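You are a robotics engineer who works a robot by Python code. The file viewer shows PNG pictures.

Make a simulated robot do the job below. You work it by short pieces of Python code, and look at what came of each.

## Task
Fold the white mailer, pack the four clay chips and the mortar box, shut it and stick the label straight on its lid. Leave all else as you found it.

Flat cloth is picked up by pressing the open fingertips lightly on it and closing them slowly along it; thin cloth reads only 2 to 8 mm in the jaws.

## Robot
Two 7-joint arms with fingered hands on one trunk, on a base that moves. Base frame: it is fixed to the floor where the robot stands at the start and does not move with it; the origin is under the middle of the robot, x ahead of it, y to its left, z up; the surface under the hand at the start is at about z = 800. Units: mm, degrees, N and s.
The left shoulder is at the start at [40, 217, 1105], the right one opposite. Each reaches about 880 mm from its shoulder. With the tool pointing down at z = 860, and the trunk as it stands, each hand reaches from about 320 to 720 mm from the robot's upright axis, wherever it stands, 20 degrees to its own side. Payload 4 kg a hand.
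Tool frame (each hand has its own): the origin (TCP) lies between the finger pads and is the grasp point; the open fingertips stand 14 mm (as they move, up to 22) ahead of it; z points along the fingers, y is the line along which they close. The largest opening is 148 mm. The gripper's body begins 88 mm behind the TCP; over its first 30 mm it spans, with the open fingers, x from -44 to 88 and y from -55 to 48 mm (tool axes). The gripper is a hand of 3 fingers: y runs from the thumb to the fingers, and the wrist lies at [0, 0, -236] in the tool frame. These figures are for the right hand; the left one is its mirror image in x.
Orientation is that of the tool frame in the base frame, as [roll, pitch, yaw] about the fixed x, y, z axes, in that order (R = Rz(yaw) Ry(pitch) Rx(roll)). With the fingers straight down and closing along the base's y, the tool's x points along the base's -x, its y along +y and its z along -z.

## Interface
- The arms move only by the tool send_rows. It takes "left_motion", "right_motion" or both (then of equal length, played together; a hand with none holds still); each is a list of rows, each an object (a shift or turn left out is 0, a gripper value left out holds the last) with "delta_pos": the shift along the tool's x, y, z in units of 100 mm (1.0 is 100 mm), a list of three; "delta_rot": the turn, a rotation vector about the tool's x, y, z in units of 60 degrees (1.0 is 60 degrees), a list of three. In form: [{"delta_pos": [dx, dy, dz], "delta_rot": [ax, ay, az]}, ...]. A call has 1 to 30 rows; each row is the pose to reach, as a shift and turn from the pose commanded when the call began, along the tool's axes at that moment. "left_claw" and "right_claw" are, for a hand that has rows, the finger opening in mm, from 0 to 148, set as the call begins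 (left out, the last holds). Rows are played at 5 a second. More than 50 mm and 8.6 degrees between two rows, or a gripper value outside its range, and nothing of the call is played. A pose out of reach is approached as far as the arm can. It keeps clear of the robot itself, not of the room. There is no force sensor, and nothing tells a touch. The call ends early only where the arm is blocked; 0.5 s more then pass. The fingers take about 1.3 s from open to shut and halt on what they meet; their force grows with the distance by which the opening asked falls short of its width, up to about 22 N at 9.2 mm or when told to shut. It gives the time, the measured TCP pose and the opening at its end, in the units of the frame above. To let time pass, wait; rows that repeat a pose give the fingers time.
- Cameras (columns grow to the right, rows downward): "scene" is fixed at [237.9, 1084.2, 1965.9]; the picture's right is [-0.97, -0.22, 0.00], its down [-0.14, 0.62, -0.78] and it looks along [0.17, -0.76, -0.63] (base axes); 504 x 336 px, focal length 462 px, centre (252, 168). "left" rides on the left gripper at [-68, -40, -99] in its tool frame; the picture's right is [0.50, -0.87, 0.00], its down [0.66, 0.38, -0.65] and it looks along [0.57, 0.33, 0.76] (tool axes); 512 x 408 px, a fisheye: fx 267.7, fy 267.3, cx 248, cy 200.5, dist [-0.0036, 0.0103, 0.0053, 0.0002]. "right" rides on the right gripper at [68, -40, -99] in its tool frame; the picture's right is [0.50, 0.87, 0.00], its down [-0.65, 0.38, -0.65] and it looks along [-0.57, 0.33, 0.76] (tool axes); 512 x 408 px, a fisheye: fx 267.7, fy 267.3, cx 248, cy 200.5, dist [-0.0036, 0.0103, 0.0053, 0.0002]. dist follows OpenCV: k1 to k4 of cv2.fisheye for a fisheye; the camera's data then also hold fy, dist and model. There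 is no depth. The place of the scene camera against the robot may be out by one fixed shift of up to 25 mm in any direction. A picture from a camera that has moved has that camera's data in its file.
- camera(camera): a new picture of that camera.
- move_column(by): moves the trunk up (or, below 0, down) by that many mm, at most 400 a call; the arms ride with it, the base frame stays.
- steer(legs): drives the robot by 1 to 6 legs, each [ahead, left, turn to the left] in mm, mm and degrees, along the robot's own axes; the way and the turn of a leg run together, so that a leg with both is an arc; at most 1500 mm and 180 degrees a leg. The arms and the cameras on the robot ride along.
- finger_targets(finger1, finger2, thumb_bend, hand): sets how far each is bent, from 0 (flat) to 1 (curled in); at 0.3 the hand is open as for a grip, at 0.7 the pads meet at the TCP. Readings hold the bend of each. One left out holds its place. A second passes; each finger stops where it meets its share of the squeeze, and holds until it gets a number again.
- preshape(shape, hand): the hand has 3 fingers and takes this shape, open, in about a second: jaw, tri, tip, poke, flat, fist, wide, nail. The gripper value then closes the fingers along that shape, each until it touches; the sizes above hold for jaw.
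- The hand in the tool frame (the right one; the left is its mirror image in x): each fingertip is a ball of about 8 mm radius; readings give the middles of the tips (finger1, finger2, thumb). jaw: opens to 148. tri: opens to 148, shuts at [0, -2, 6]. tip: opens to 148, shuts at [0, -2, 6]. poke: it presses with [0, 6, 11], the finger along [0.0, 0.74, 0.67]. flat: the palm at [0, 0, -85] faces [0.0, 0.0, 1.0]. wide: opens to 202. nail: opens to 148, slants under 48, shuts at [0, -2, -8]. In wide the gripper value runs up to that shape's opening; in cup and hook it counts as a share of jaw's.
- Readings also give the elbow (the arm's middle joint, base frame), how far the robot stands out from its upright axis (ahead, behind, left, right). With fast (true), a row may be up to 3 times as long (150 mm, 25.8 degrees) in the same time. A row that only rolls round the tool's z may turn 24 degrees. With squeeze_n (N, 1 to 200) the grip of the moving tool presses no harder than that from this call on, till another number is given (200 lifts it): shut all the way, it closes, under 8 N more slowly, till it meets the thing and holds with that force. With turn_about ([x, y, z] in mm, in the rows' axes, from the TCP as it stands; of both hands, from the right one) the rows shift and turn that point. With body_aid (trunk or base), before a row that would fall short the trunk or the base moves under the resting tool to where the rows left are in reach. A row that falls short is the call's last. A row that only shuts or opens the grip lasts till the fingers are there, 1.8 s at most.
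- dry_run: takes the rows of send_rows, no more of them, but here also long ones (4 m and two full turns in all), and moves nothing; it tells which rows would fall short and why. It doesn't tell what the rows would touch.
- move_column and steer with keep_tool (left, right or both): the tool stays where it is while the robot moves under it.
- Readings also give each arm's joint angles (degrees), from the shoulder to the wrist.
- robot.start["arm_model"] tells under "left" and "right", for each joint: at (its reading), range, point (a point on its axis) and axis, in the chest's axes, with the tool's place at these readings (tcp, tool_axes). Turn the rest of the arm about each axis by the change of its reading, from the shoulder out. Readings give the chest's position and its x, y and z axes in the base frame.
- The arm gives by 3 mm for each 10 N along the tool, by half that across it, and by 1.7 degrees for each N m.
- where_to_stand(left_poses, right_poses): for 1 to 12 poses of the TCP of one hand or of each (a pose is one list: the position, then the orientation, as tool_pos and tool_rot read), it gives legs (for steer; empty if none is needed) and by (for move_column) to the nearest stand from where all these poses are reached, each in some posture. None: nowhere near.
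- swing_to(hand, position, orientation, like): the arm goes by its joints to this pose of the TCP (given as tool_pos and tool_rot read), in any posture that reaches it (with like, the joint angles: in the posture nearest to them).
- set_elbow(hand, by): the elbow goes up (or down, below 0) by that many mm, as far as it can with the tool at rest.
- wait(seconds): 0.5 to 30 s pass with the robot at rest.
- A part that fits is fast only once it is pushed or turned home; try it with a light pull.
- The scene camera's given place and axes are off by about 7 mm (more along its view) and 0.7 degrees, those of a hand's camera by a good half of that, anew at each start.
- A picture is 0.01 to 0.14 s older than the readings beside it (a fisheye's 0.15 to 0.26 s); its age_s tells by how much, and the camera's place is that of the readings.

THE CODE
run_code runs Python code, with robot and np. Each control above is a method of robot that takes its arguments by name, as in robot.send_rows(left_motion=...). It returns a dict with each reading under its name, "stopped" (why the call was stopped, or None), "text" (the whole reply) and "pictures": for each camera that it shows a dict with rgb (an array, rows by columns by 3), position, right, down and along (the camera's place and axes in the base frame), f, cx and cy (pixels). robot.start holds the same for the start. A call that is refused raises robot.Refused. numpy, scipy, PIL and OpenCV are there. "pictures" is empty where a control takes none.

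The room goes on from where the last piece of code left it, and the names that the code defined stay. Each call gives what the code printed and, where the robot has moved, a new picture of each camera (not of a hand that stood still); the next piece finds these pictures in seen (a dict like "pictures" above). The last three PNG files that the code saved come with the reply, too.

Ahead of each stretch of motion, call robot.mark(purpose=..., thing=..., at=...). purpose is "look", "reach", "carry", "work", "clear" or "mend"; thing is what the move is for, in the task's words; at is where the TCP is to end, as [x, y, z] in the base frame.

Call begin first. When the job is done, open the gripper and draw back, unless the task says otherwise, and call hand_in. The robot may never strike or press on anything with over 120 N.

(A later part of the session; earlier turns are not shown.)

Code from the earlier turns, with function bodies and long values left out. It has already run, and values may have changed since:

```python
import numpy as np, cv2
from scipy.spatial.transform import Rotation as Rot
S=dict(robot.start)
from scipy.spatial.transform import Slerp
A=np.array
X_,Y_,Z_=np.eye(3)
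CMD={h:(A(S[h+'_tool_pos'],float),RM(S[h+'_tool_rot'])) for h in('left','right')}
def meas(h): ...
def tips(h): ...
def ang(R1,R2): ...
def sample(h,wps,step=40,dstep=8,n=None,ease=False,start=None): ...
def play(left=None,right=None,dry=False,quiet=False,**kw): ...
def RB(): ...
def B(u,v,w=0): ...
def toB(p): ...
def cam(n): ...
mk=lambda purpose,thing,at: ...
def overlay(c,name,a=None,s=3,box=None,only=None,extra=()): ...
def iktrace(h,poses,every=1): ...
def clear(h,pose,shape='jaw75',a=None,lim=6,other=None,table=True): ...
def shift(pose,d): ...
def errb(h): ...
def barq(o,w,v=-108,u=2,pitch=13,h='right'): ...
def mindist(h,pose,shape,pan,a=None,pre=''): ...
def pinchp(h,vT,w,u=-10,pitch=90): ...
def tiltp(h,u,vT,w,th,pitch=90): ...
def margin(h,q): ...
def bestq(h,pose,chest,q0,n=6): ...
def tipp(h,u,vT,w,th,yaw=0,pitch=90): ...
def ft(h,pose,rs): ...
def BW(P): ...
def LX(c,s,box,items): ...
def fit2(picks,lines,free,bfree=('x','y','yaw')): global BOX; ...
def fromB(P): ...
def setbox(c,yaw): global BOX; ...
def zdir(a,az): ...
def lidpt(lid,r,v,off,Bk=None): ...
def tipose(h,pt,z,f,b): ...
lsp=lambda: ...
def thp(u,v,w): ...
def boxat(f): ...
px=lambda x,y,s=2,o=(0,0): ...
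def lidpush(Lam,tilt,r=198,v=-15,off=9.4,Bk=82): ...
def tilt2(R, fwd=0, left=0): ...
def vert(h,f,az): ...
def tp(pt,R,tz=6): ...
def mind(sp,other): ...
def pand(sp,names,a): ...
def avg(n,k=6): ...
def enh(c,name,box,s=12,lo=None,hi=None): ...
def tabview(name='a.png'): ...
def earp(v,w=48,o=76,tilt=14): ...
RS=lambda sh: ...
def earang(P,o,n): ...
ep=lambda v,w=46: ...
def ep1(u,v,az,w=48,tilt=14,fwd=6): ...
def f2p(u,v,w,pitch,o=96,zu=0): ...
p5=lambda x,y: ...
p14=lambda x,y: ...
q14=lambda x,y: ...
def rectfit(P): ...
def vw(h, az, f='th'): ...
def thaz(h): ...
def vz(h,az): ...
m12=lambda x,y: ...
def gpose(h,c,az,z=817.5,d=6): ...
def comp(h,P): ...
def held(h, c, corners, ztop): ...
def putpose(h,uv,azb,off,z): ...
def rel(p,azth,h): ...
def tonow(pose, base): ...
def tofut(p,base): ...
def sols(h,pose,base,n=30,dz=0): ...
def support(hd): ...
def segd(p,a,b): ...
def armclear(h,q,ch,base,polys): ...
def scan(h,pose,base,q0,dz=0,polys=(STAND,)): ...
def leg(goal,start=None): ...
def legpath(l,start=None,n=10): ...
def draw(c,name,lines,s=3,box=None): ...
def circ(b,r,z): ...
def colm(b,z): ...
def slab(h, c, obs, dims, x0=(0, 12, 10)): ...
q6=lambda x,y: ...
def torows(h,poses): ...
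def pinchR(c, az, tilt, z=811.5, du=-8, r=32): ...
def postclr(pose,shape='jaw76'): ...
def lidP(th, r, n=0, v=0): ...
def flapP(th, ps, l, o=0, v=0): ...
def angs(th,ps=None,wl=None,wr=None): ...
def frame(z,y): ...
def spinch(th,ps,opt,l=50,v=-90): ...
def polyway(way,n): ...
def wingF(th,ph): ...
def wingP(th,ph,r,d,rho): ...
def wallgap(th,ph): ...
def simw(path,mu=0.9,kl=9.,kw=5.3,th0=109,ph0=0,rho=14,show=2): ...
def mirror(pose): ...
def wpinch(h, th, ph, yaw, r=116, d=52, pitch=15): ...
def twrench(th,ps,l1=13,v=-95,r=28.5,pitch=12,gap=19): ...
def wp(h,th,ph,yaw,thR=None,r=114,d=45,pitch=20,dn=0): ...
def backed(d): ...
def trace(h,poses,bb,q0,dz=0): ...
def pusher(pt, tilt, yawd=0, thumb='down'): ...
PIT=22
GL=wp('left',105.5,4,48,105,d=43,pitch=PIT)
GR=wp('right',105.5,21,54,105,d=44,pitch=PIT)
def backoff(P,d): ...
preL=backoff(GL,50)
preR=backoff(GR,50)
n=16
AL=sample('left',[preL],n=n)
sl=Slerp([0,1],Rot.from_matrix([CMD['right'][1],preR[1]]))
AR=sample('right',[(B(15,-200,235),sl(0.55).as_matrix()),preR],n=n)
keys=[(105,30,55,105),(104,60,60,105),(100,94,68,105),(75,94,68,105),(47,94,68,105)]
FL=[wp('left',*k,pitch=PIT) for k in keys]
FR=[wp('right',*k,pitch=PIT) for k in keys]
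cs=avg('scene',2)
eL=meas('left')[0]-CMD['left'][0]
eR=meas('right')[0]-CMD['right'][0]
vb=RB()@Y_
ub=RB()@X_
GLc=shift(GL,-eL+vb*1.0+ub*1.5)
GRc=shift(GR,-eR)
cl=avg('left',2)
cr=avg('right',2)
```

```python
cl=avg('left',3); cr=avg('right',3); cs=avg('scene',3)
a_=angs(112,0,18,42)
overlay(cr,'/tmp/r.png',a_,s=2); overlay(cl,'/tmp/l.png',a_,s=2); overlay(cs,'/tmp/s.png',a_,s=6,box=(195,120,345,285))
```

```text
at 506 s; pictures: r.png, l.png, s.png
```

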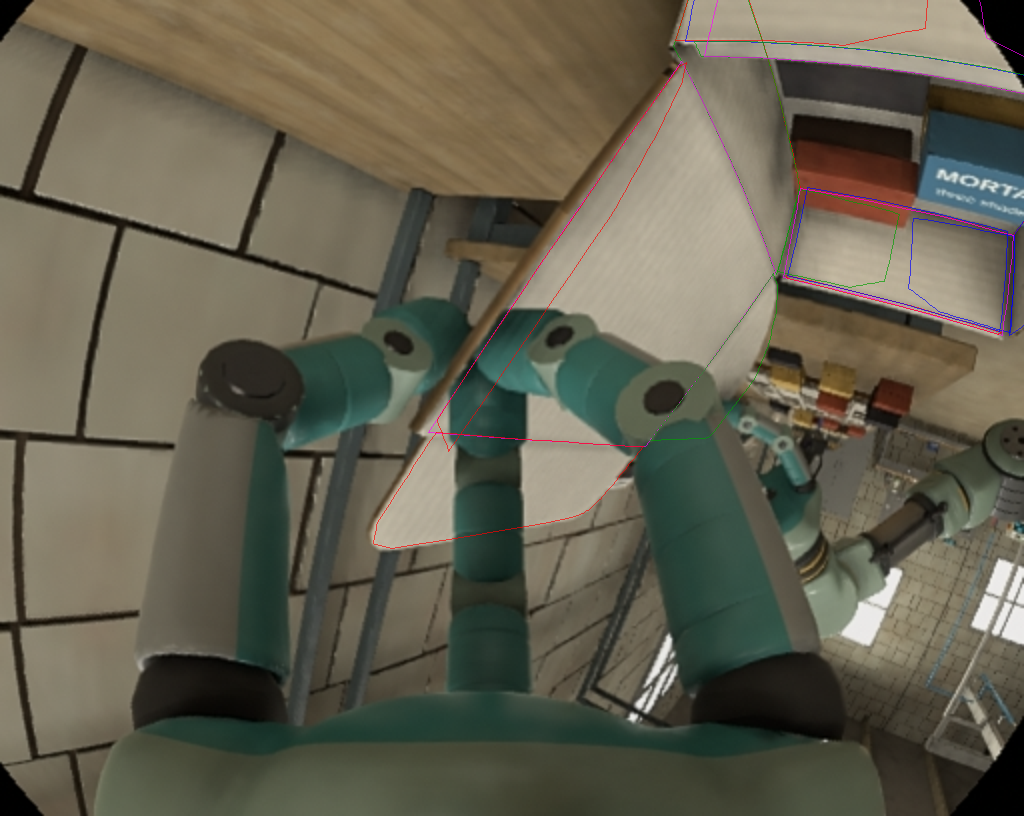

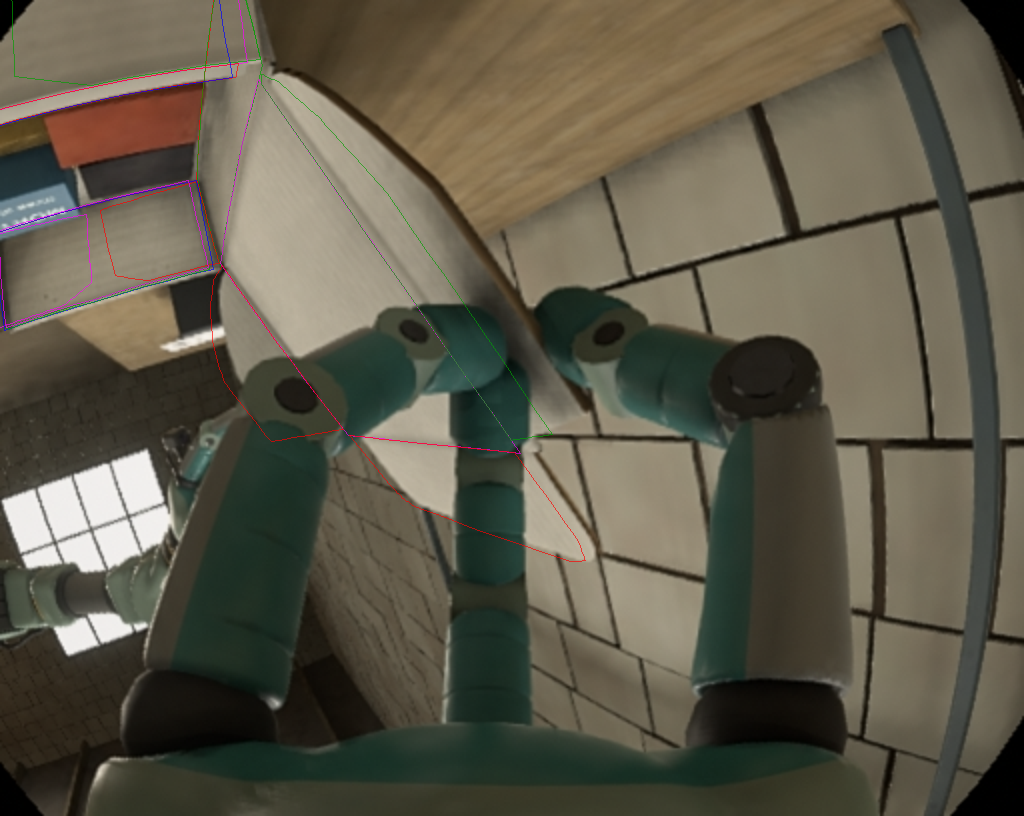

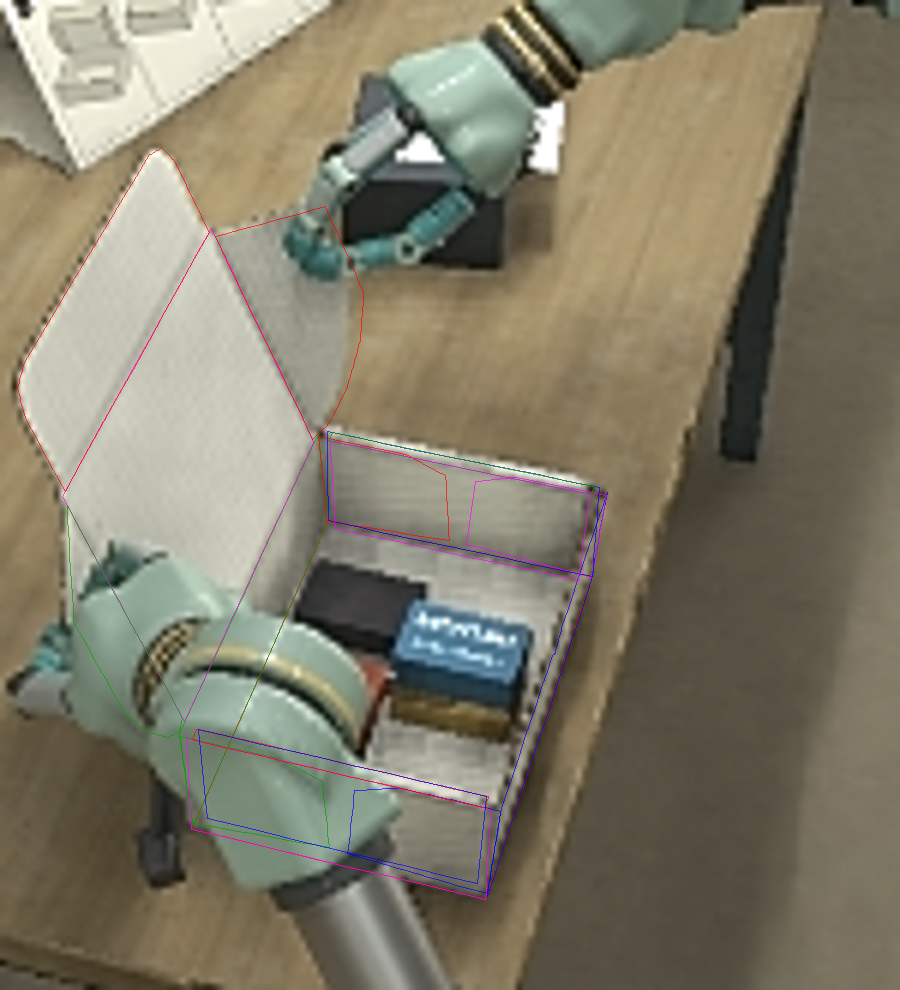

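```python
def inwing(h,p,th,ph):
    q=toB(p)*(1 if h=='left' else A([1,-1,1])); o,er,ed,nf=wingF(th,ph); return A([(q-o)@er,(q-o)@ed,(q-o)@nf])
for h,ph in(('left',10),('right',33)):
    p,R=meas(h); print(h,inwing(h,p+R@A([0,-2,6]),112,ph),[inwing(h,t,112,ph) for t in tips(h)])
def wpath(ks,h,e,**kw): return [shift(wp(h,*k[:4],pitch=PIT,r=k[4],d=k[5],dn=k[6]),-e) for k in ks]
def lin(k0,k1,n): return [tuple(A(k0,float)+(A(k1,float)-A(k0,float))*t) for t in np.arange(1,n+1)/n]
p,R=meas('left'); wl=inwing('left',p+R@A([0,-2,6]),112,10); p,R=meas('right'); wr=inwing('right',p+R@A([0,-2,6]),112,33)
kL=lin((112,10,48,105,*wl),(110,32,66,105,wl[0],wl[1],4),4)+lin((110,32,66,105,wl[0],wl[1],4),(106,60,68,105,wl[0],wl[1]+1,2),4)
kR=lin((112,33,54,105,*wr),(110,40,64,105,wr[0],wr[1],3),4)+lin((110,40,64,105,wr[0],wr[1],3),(106,60,68,105,wr[0],wr[1]+1,2),4)
FL=wpath(kL,'left',eL); FR=wpath(kR,'right',eR)
print(toB(CMD['left'][0]),[toB(P[0]) for P in FL[::2]]); print(toB(CMD['right'][0]),[toB(P[0]) for P in FR[::2]])
r=play(left=FL,right=FR,dry=True)
```

```text
left [113.   45.4   7.6] [array([105.1,  43. ,  12. ]), array([118.4,  38.4,  12. ]), array([115.5,  61.3, -12.6])]
right [112.7  50.1   3. ] [array([108.1,  49.8,   6.6]), array([118.5,  45.3,   7.5]), array([113.9,  56.3, -12. ])]
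[110.8 160.3 188.9] [array([105.7, 157.9, 190.2]), array([ 97.9, 153.5, 192.8]), array([ 88.4, 147.8, 195.4]), array([ 77.7, 140.2, 197.6])]
[  97.7 -159.2  192.7] [array([  94.8, -157.3,  194.9]), array([  90.5, -154.9,  195.9]), array([  83.4, -150.7,  197.5]), array([  74.1, -144.1,  199. ])]
every row is in reach
left fingertips at the last pose, as now bent (base frame): [[522.0, 154.0, 991.0], [527.0, 151.0, 998.0], [534.0, 172.0, 993.0]]
right fingertips at the last pose, as now bent (base frame): [[499.0, -112.0, 993.0], [504.0, -111.0, 1001.0], [505.0, -129.0, 995.0]]
at 506 s; pictures: scene
```

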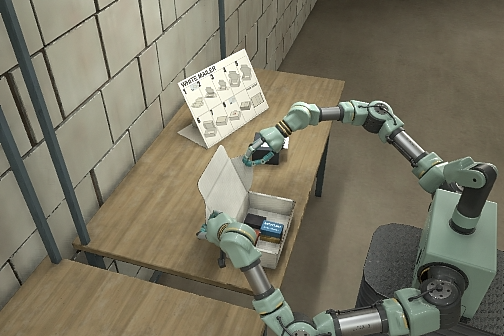

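```python
play(left=FL,right=FR)
print(S['left_fingertips'],S['right_fingertips'])
cl=avg('left',2); cr=avg('right',2); cs=avg('scene',2)
a_=angs(106,0,60,60)
overlay(cr,'/tmp/r.png',a_,s=2); overlay(cl,'/tmp/l.png',a_,s=2); overlay(cs,'/tmp/s.png',a_,s=6,box=(195,120,345,285))
```

```text
["left joints allow a turn about the tool's z of: [320.0, -80.0]", "right joints allow a turn about the tool's z of: [70.0, -290.0]"]
left pos [522.8 155.5 998.6] err [ 2.  -1.4  0.3] angerr 0.4 open 15.0 bend [0.72, 0.72, 0.62] q [85.3, 37.6, -52.5, 100.3, -150.8, 96.5, 101.8] elb [254.6, 461.7, 978.4]
right pos [ 498.9 -116.7  997.8] err [ 1.7  1.7 -1.7] angerr 0.5 open 8.4 bend [0.71, 0.71, 0.65] q [128.4, 30.8, -125.3, 89.4, -89.5, 31.8, 118.9] elb [76.3, -322.3, 1177.4]
[[-5.7, -0.9, 4.0], [4.0, 0.8, 4.9], [-0.7, -17.3, 1.9]] [[3.5, 1.3, 6.2], [-5.7, 1.5, 4.7], [0.4, -13.2, 4.1]]
at 508 s; pictures: scene, right, left, r.png, l.png, s.png
```

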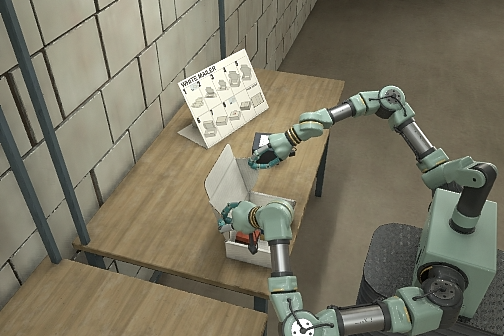

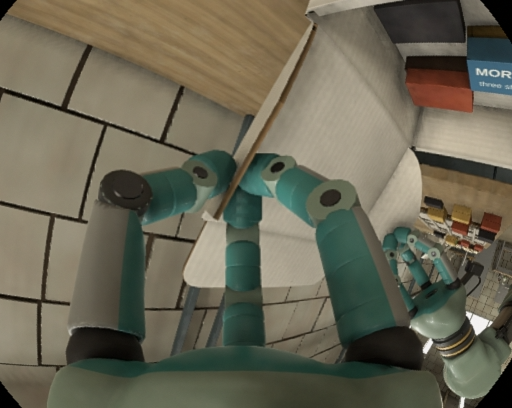

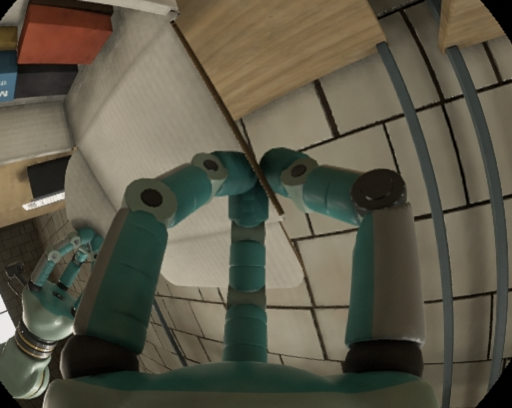

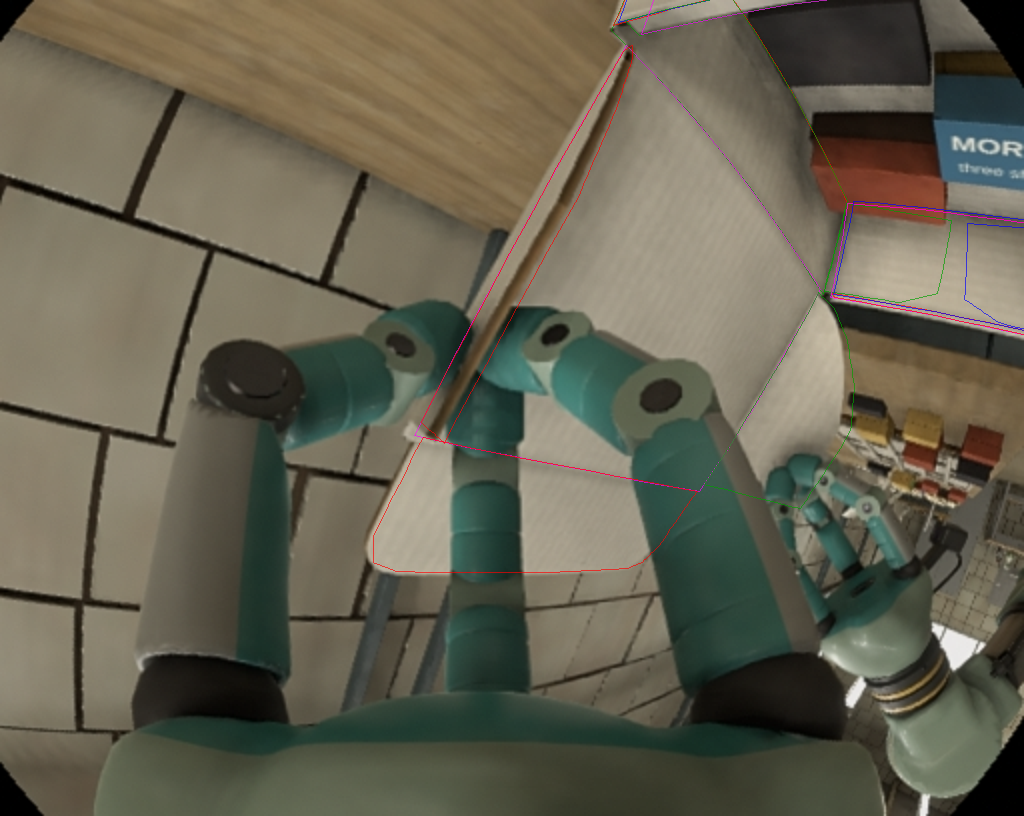

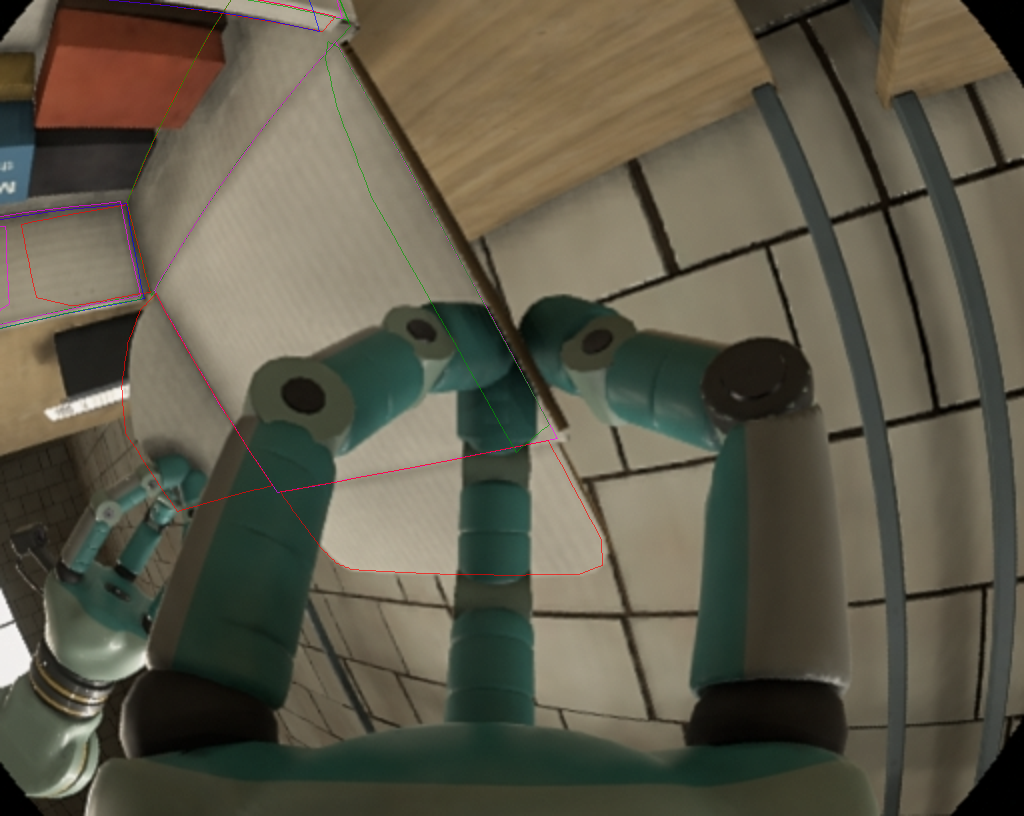

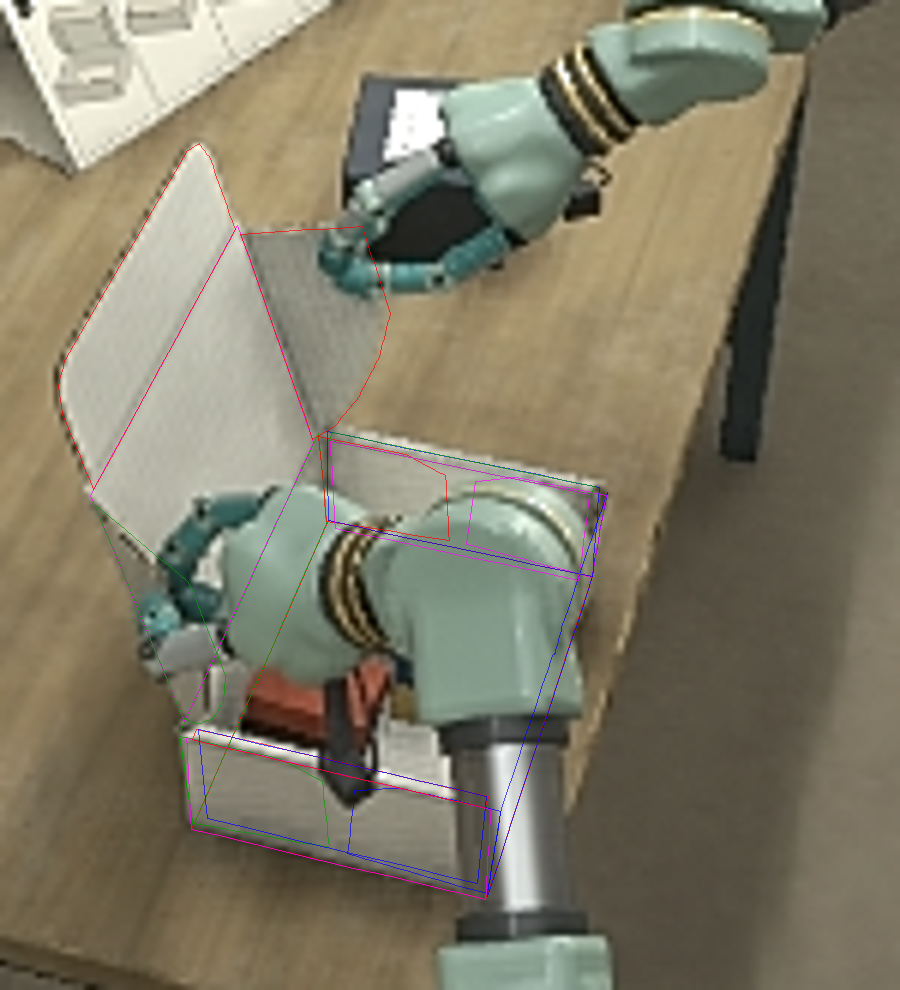

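```python
kL=lin(kL[-1],(100,93,70,105,113,49,5),6); kR=lin(kR[-1],(100,93,70,105,113,50,4),6)
FL=wpath(kL,'left',eL); FR=wpath(kR,'right',eR)
r=play(left=FL,right=FR,dry=True)
if 'every row is in reach' in r['text']:
    play(left=FL,right=FR)
    print(S['left_fingertips'],S['right_fingertips'],toB(tips('left')),toB(tips('right')))
    cl=avg('left',2); cr=avg('right',2); cs=avg('scene',2)
    a_=angs(100,0,93,93)
    overlay(cr,'/tmp/r.png',a_,s=2); overlay(cl,'/tmp/l.png',a_,s=2); overlay(cs,'/tmp/s.png',a_,s=6,box=(195,120,345,285))
```

```text
every row is in reach
left fingertips at the last pose, as now bent (base frame): [[500.0, 128.0, 991.0], [507.0, 125.0, 998.0], [508.0, 143.0, 995.0]]
right fingertips at the last pose, as now bent (base frame): [[485.0, -82.0, 991.0], [490.0, -81.0, 1000.0], [490.0, -96.0, 995.0]]
["left joints allow a turn about the tool's z of: [340.0, -70.0]", "right joints allow a turn about the tool's z of: [40.0, -300.0]"]
left pos [500.8 129.8 997.6] err [ 1.9  0.5 -0.5] angerr 0.2 open 13.8 bend [0.72, 0.72, 0.63] q [89.7, 35.8, -59.0, 104.7, -154.1, 100.0, 110.4] elb [256.5, 449.2, 995.9]
right pos [484.4 -86.4 998.4] err [ 1.8  0.2 -0.2] angerr 0.5 open 7.4 bend [0.71, 0.71, 0.66] q [130.9, 27.9, -125.5, 94.9, -102.8, 34.7, 136.1] elb [75.1, -305.1, 1189.5]
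[[-4.2, -1.5, 3.6], [5.6, -1.9, 5.6], [0.1, -14.9, 1.9]] [[4.2, 1.2, 5.6], [-5.7, 1.0, 5.1], [0.2, -11.6, 2.8]] [[ 55.6 108.1 192. ]
 [ 63.  106.6 198.6]
 [ 61.3 120.7 195.3]] [[  56.  -107.2  191.8]
 [  61.4 -106.3  200.1]
 [  60.4 -119.6  195.6]]
at 510 s; pictures: scene, right, left, r.png, l.png, s.png
```

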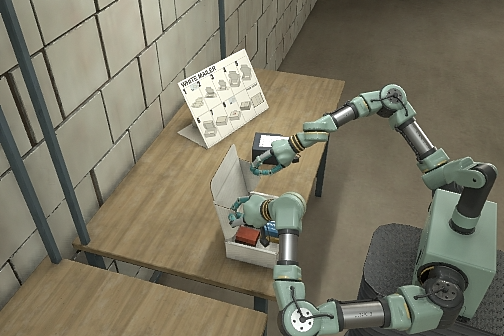

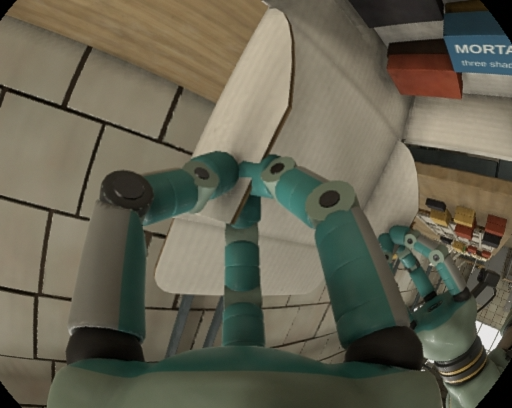

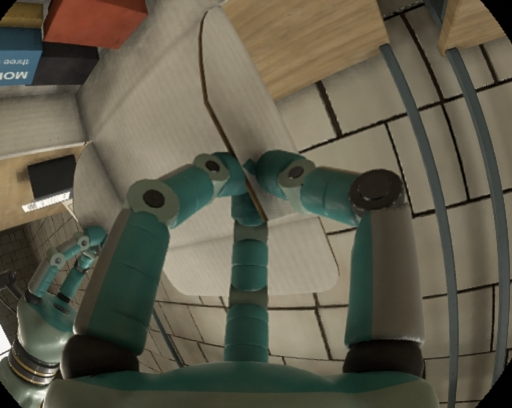

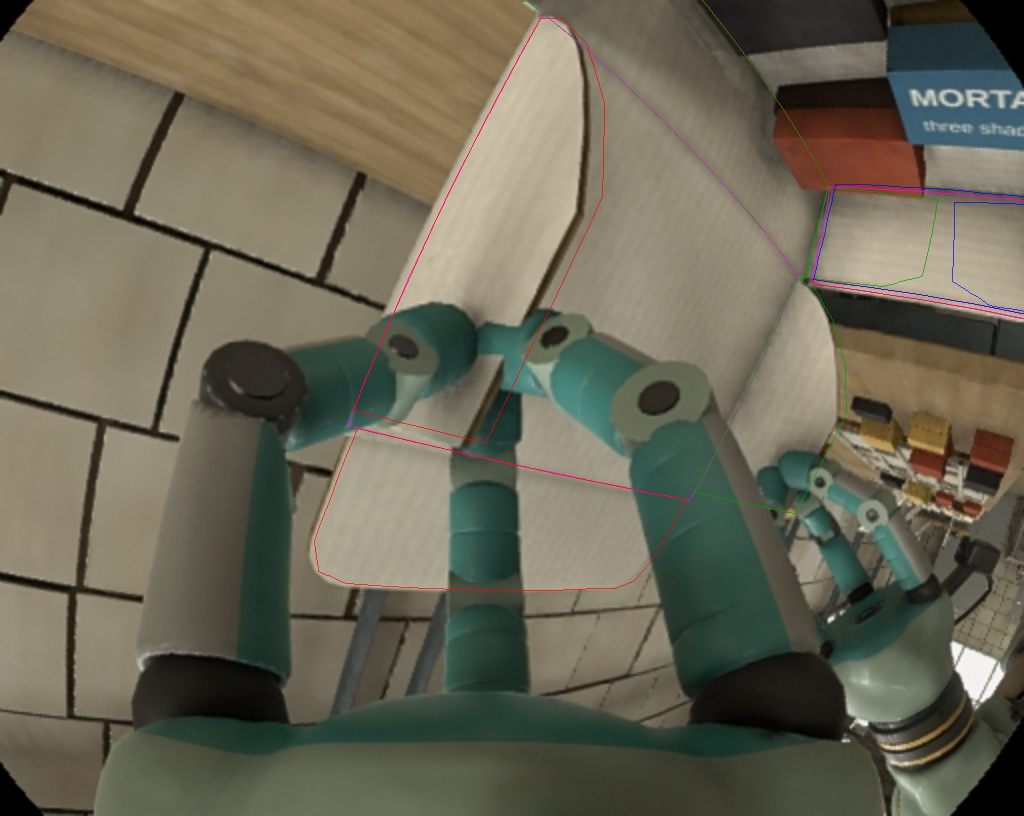

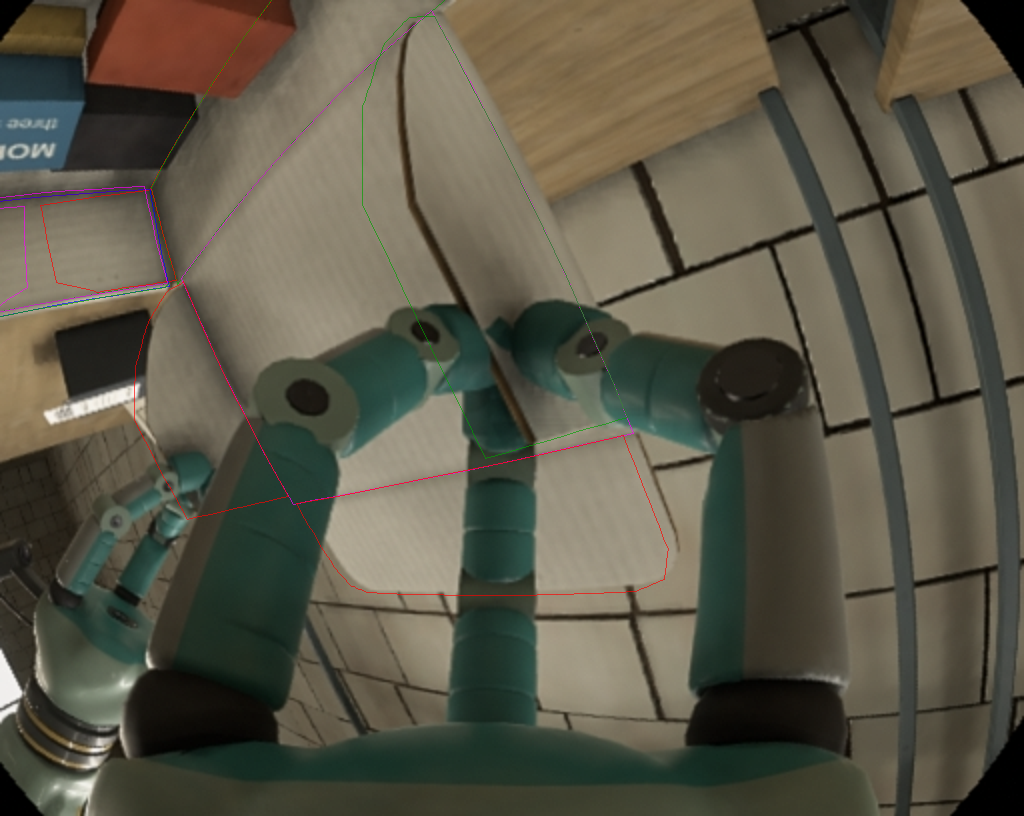

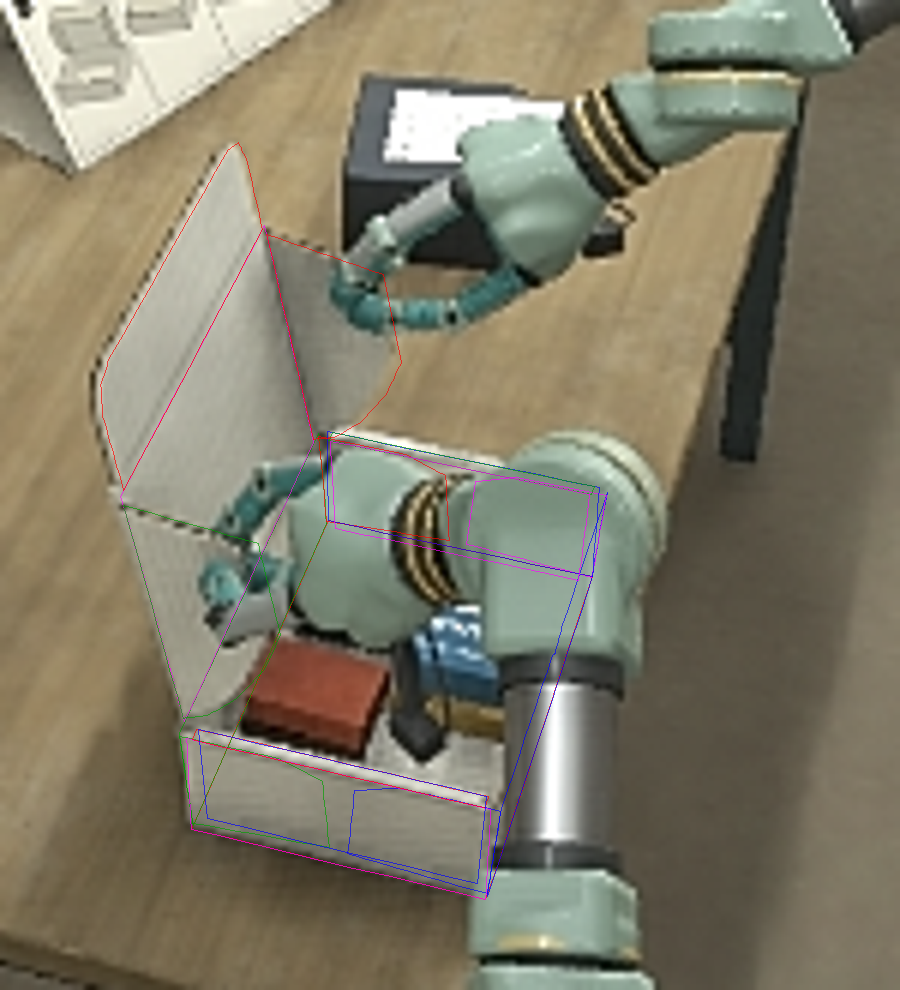

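```python
k0L,k0R=kL[-1],kR[-1]
kL=lin(k0L,(92,93,70,105,113,49,9),2)+lin((92,93,70,105,113,49,9),(68,93,70,103,113,49,9),4)
kR=lin(k0R,(92,93,70,105,113,50,7),2)+lin((92,93,70,105,113,50,7),(68,93,70,103,113,50,7),4)
FL=wpath(kL,'left',eL); FR=wpath(kR,'right',eR)
for th in(68,55,47,42): print(th,clear('left',wp('left',th,93,70,102,pitch=PIT,r=113,d=49,dn=6),'jaw8',angs(th,0,93,93),lim=15))
r=play(left=FL,right=FR,dry=True)
if 'every row is in reach' in r['text']:
    mk('work','lid of the mailer',wp('right',47,93,70,102)[0])
    play(left=FL,right=FR)
    print(S['left_fingertips'],S['right_fingertips'],toB(tips('left')),toB(tips('right')))
    cl=avg('left',2); cr=avg('right',2); cs=avg('scene',2)
    a_=angs(68,0,93,93)
    overlay(cr,'/tmp/r.png',a_,s=2); overlay(cl,'/tmp/l.png',a_,s=2); overlay(cs,'/tmp/s.png',a_,s=6,box=(195,120,345,285))
```

```text
68 thtip/wL:-6 th2/wL:-1 f12/wL:2 f1tip/wL:2 f2tip/wL:6 f22/wL:7 f21/wL:14
55 thtip/wL:-6 th2/wL:-1 f12/wL:2 f1tip/wL:2 f2tip/wL:6 f22/wL:7 f21/wL:12 f11/wL:13
47 thtip/wL:-6 th2/wL:-1 f12/wL:2 f1tip/wL:2 f2tip/wL:6 f22/wL:7 f21/tuck:9 f21/wL:11 f11/wL:12 f21/lid:13 f20/tuck:14
42 thtip/wL:-6 th2/wL:-1 f1tip/wL:2 f12/wL:2 f21/tuck:4 f2tip/wL:6 f22/wL:7 f20/tuck:8 f21/lid:8 f11/wL:11 f21/wL:11
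every row is in reach
left fingertips at the last pose, as now bent (base frame): [[442.0, 129.0, 959.0], [448.0, 128.0, 965.0], [448.0, 142.0, 962.0]]
right fingertips at the last pose, as now bent (base frame): [[427.0, -74.0, 958.0], [432.0, -74.0, 966.0], [430.0, -88.0, 962.0]]
["left joints allow a turn about the tool's z of: [360.0, -50.0]", "right joints allow a turn about the tool's z of: [70.0, -360.0]"]
left pos [439.9 128.9 965.1] err [ 0.3 -0.8  0.3] angerr 0.4 open 13.7 bend [0.72, 0.72, 0.63] q [89.2, 40.3, -64.5, 121.5, -159.2, 102.1, 123.2] elb [249.3, 473.7, 989.5]
right pos [425.2 -79.  968.8] err [1.2 0.2 4.1] angerr 0.8 open 7.4 bend [0.71, 0.71, 0.66] q [125.6, 36.5, -116.3, 113.2, -131.2, 48.0, 152.6] elb [60.9, -352.4, 1154.2]
[[-3.8, -1.0, 3.5], [5.9, -2.1, 4.9], [-0.8, -14.5, 0.8]] [[4.2, 1.2, 5.6], [-5.5, 0.5, 3.7], [0.2, -11.6, 2.8]] [[ -4.8 102.2 159.9]
 [  1.9 101.6 167.1]
 [ -0.8 115.3 162.9]] [[  -3.3 -104.2  162.3]
 [   0.8 -104.3  171.3]
 [   0.9 -116.7  166.2]]
at 511 s; pictures: scene, right, left, r.png, l.png, s.png
```

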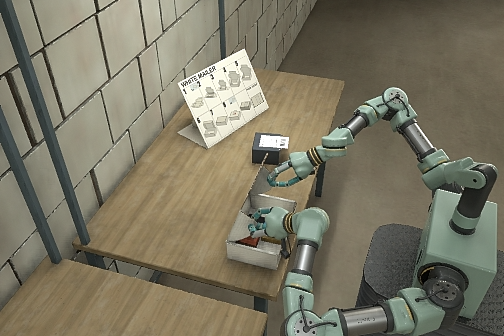

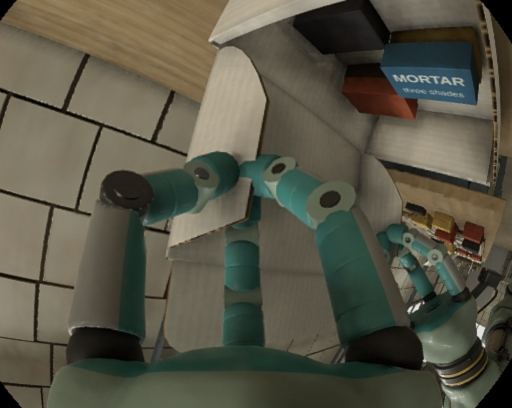

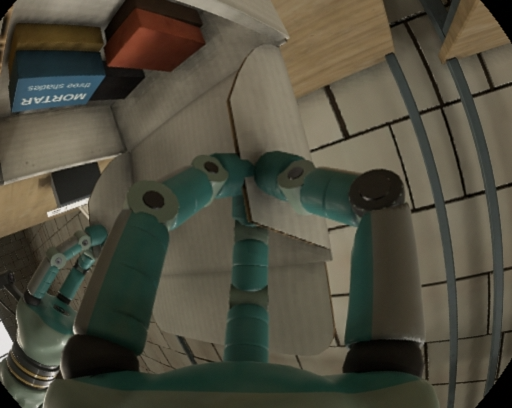

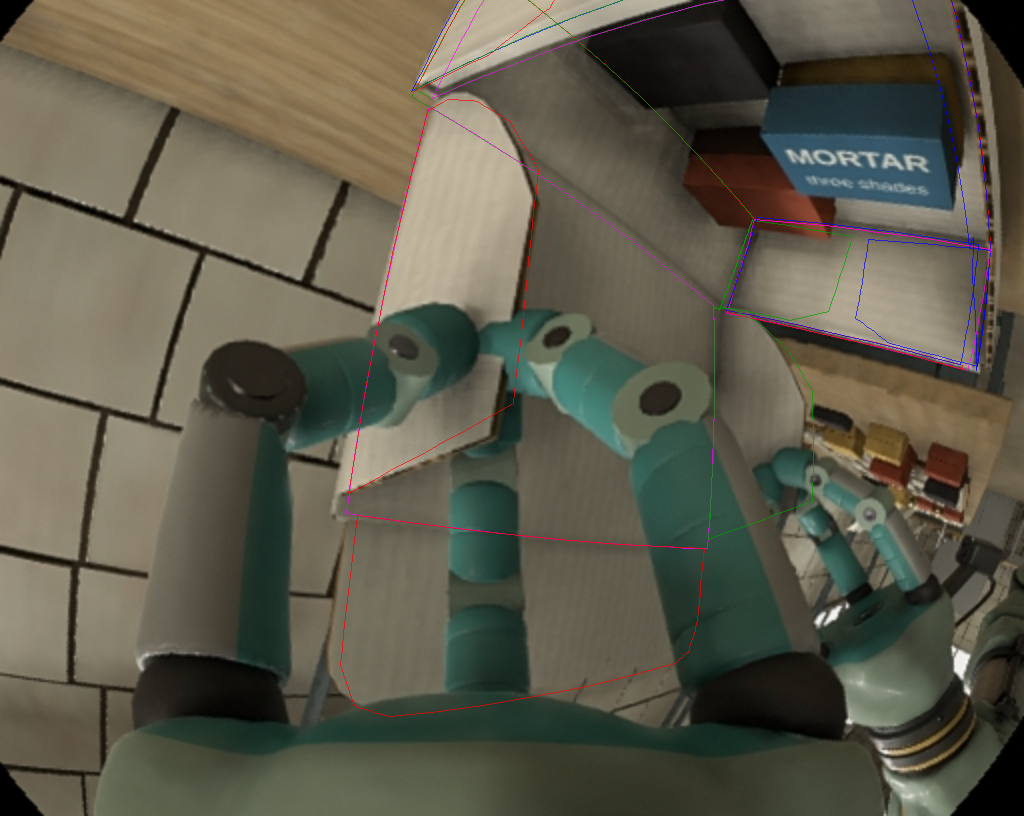

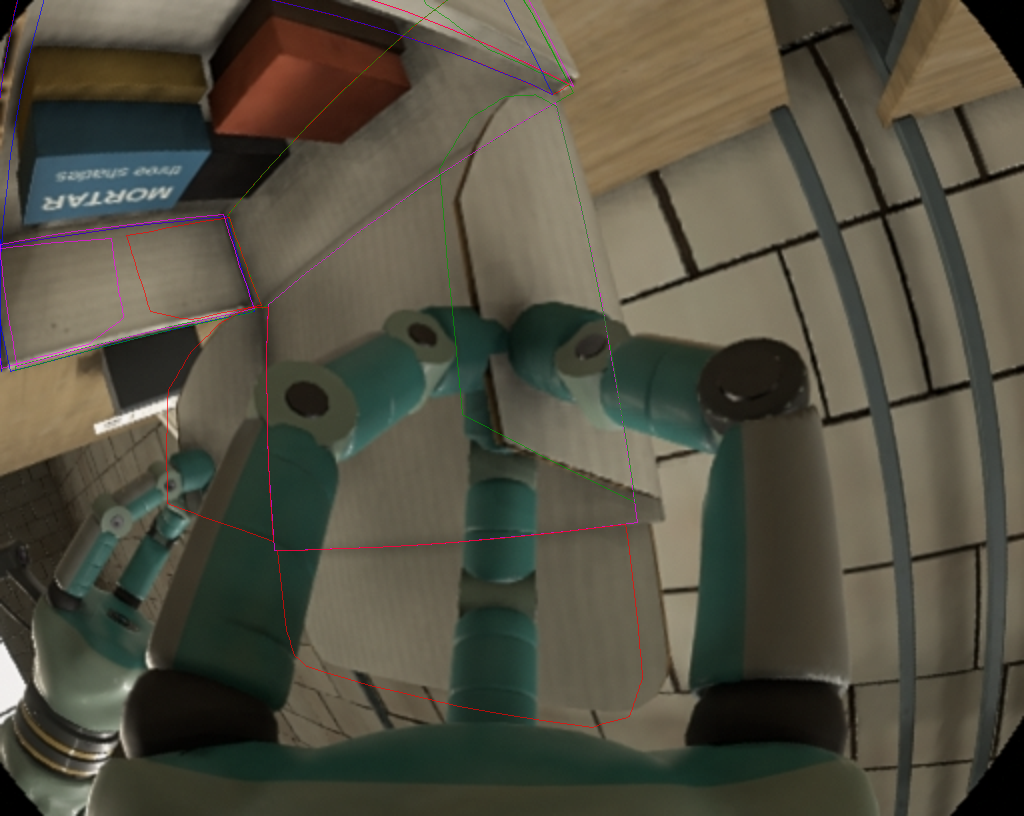

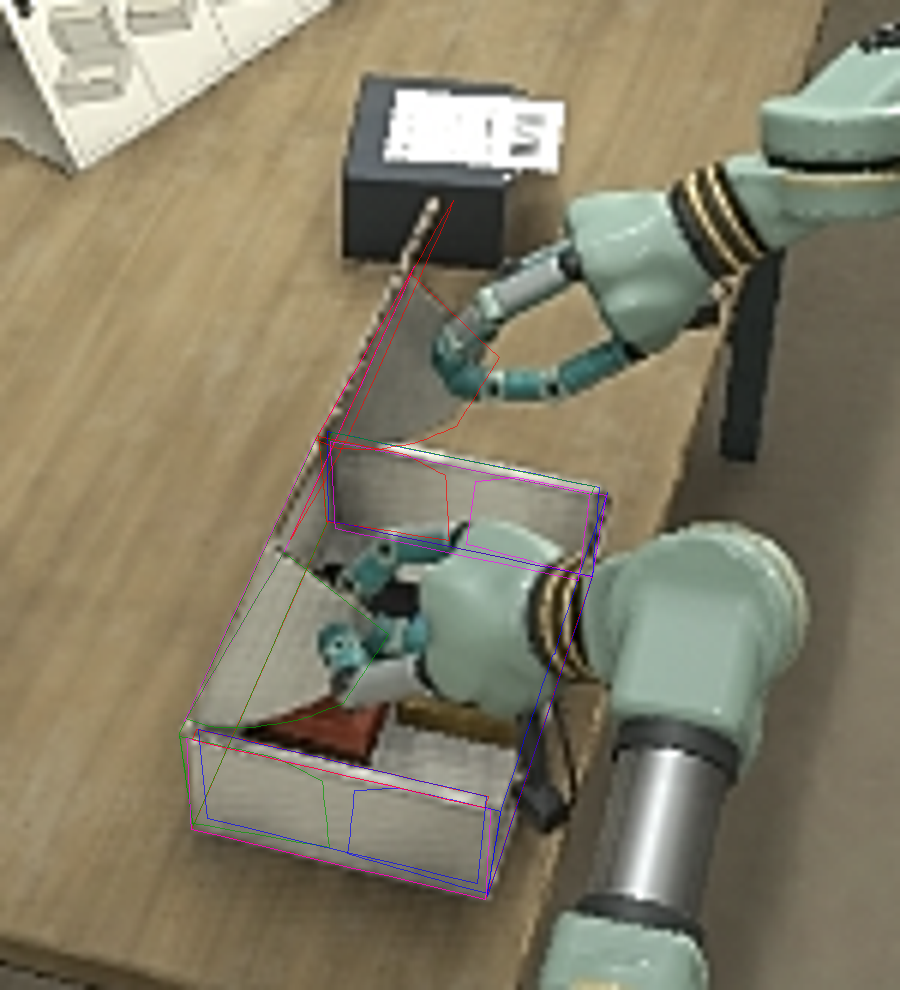

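```python
k0L,k0R=kL[-1],kR[-1]
kL=lin(k0L,(47,93,69,101,114,49,9),4); kR=lin(k0R,(47,93,69,101,116,49,7),4)
FL=wpath(kL,'left',eL); FR=wpath(kR,'right',eR)
r=play(left=FL,right=FR,dry=True)
if 'every row is in reach' in r['text']:
    play(left=FL,right=FR)
    print(S['left_fingertips'],S['right_fingertips'],toB(tips('left')),toB(tips('right')))
    cl=avg('left',2); cr=avg('right',2); cs=avg('scene',2)
    a_=angs(47,0,93,93)
    overlay(cr,'/tmp/r.png',a_,s=2); overlay(cl,'/tmp/l.png',a_,s=2); overlay(cs,'/tmp/s.png',a_,s=6,box=(195,120,345,285))
```

```text
every row is in reach
left fingertips at the last pose, as now bent (base frame): [[416.0, 130.0, 922.0], [423.0, 130.0, 930.0], [422.0, 144.0, 926.0]]
right fingertips at the last pose, as now bent (base frame): [[400.0, -72.0, 923.0], [404.0, -73.0, 932.0], [404.0, -86.0, 927.0]]
["left joints allow a turn about the tool's z of: [360.0, -40.0]", "right joints allow a turn about the tool's z of: [70.0, -360.0]"]
left pos [412.6 132.1 929.2] err [-1.1  0.4  0.9] angerr 0.3 open 13.7 bend [0.72, 0.72, 0.63] q [86.1, 43.3, -68.0, 130.1, -164.3, 100.3, 129.4] elb [237.6, 486.9, 971.9]
right pos [397.2 -76.5 932.1] err [-0.4  0.9  2. ] angerr 0.6 open 7.4 bend [0.71, 0.71, 0.66] q [117.3, 41.4, -109.8, 122.0, -145.2, 55.6, 155.3] elb [62.9, -373.3, 1102.7]
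[[-3.8, -1.0, 3.5], [5.9, -2.1, 4.9], [-0.8, -14.5, 0.8]] [[4.2, 1.2, 5.6], [-5.5, 0.5, 3.7], [0.2, -11.6, 2.8]] [[-32.1 103.3 124.1]
 [-25.6 102.6 131.4]
 [-28.  116.4 127.1]] [[ -31.2 -103.7  125.7]
 [ -27.5 -103.8  134.8]
 [ -27.  -116.1  129.6]]
at 513 s; pictures: scene, right, left, r.png, l.png, s.png
```

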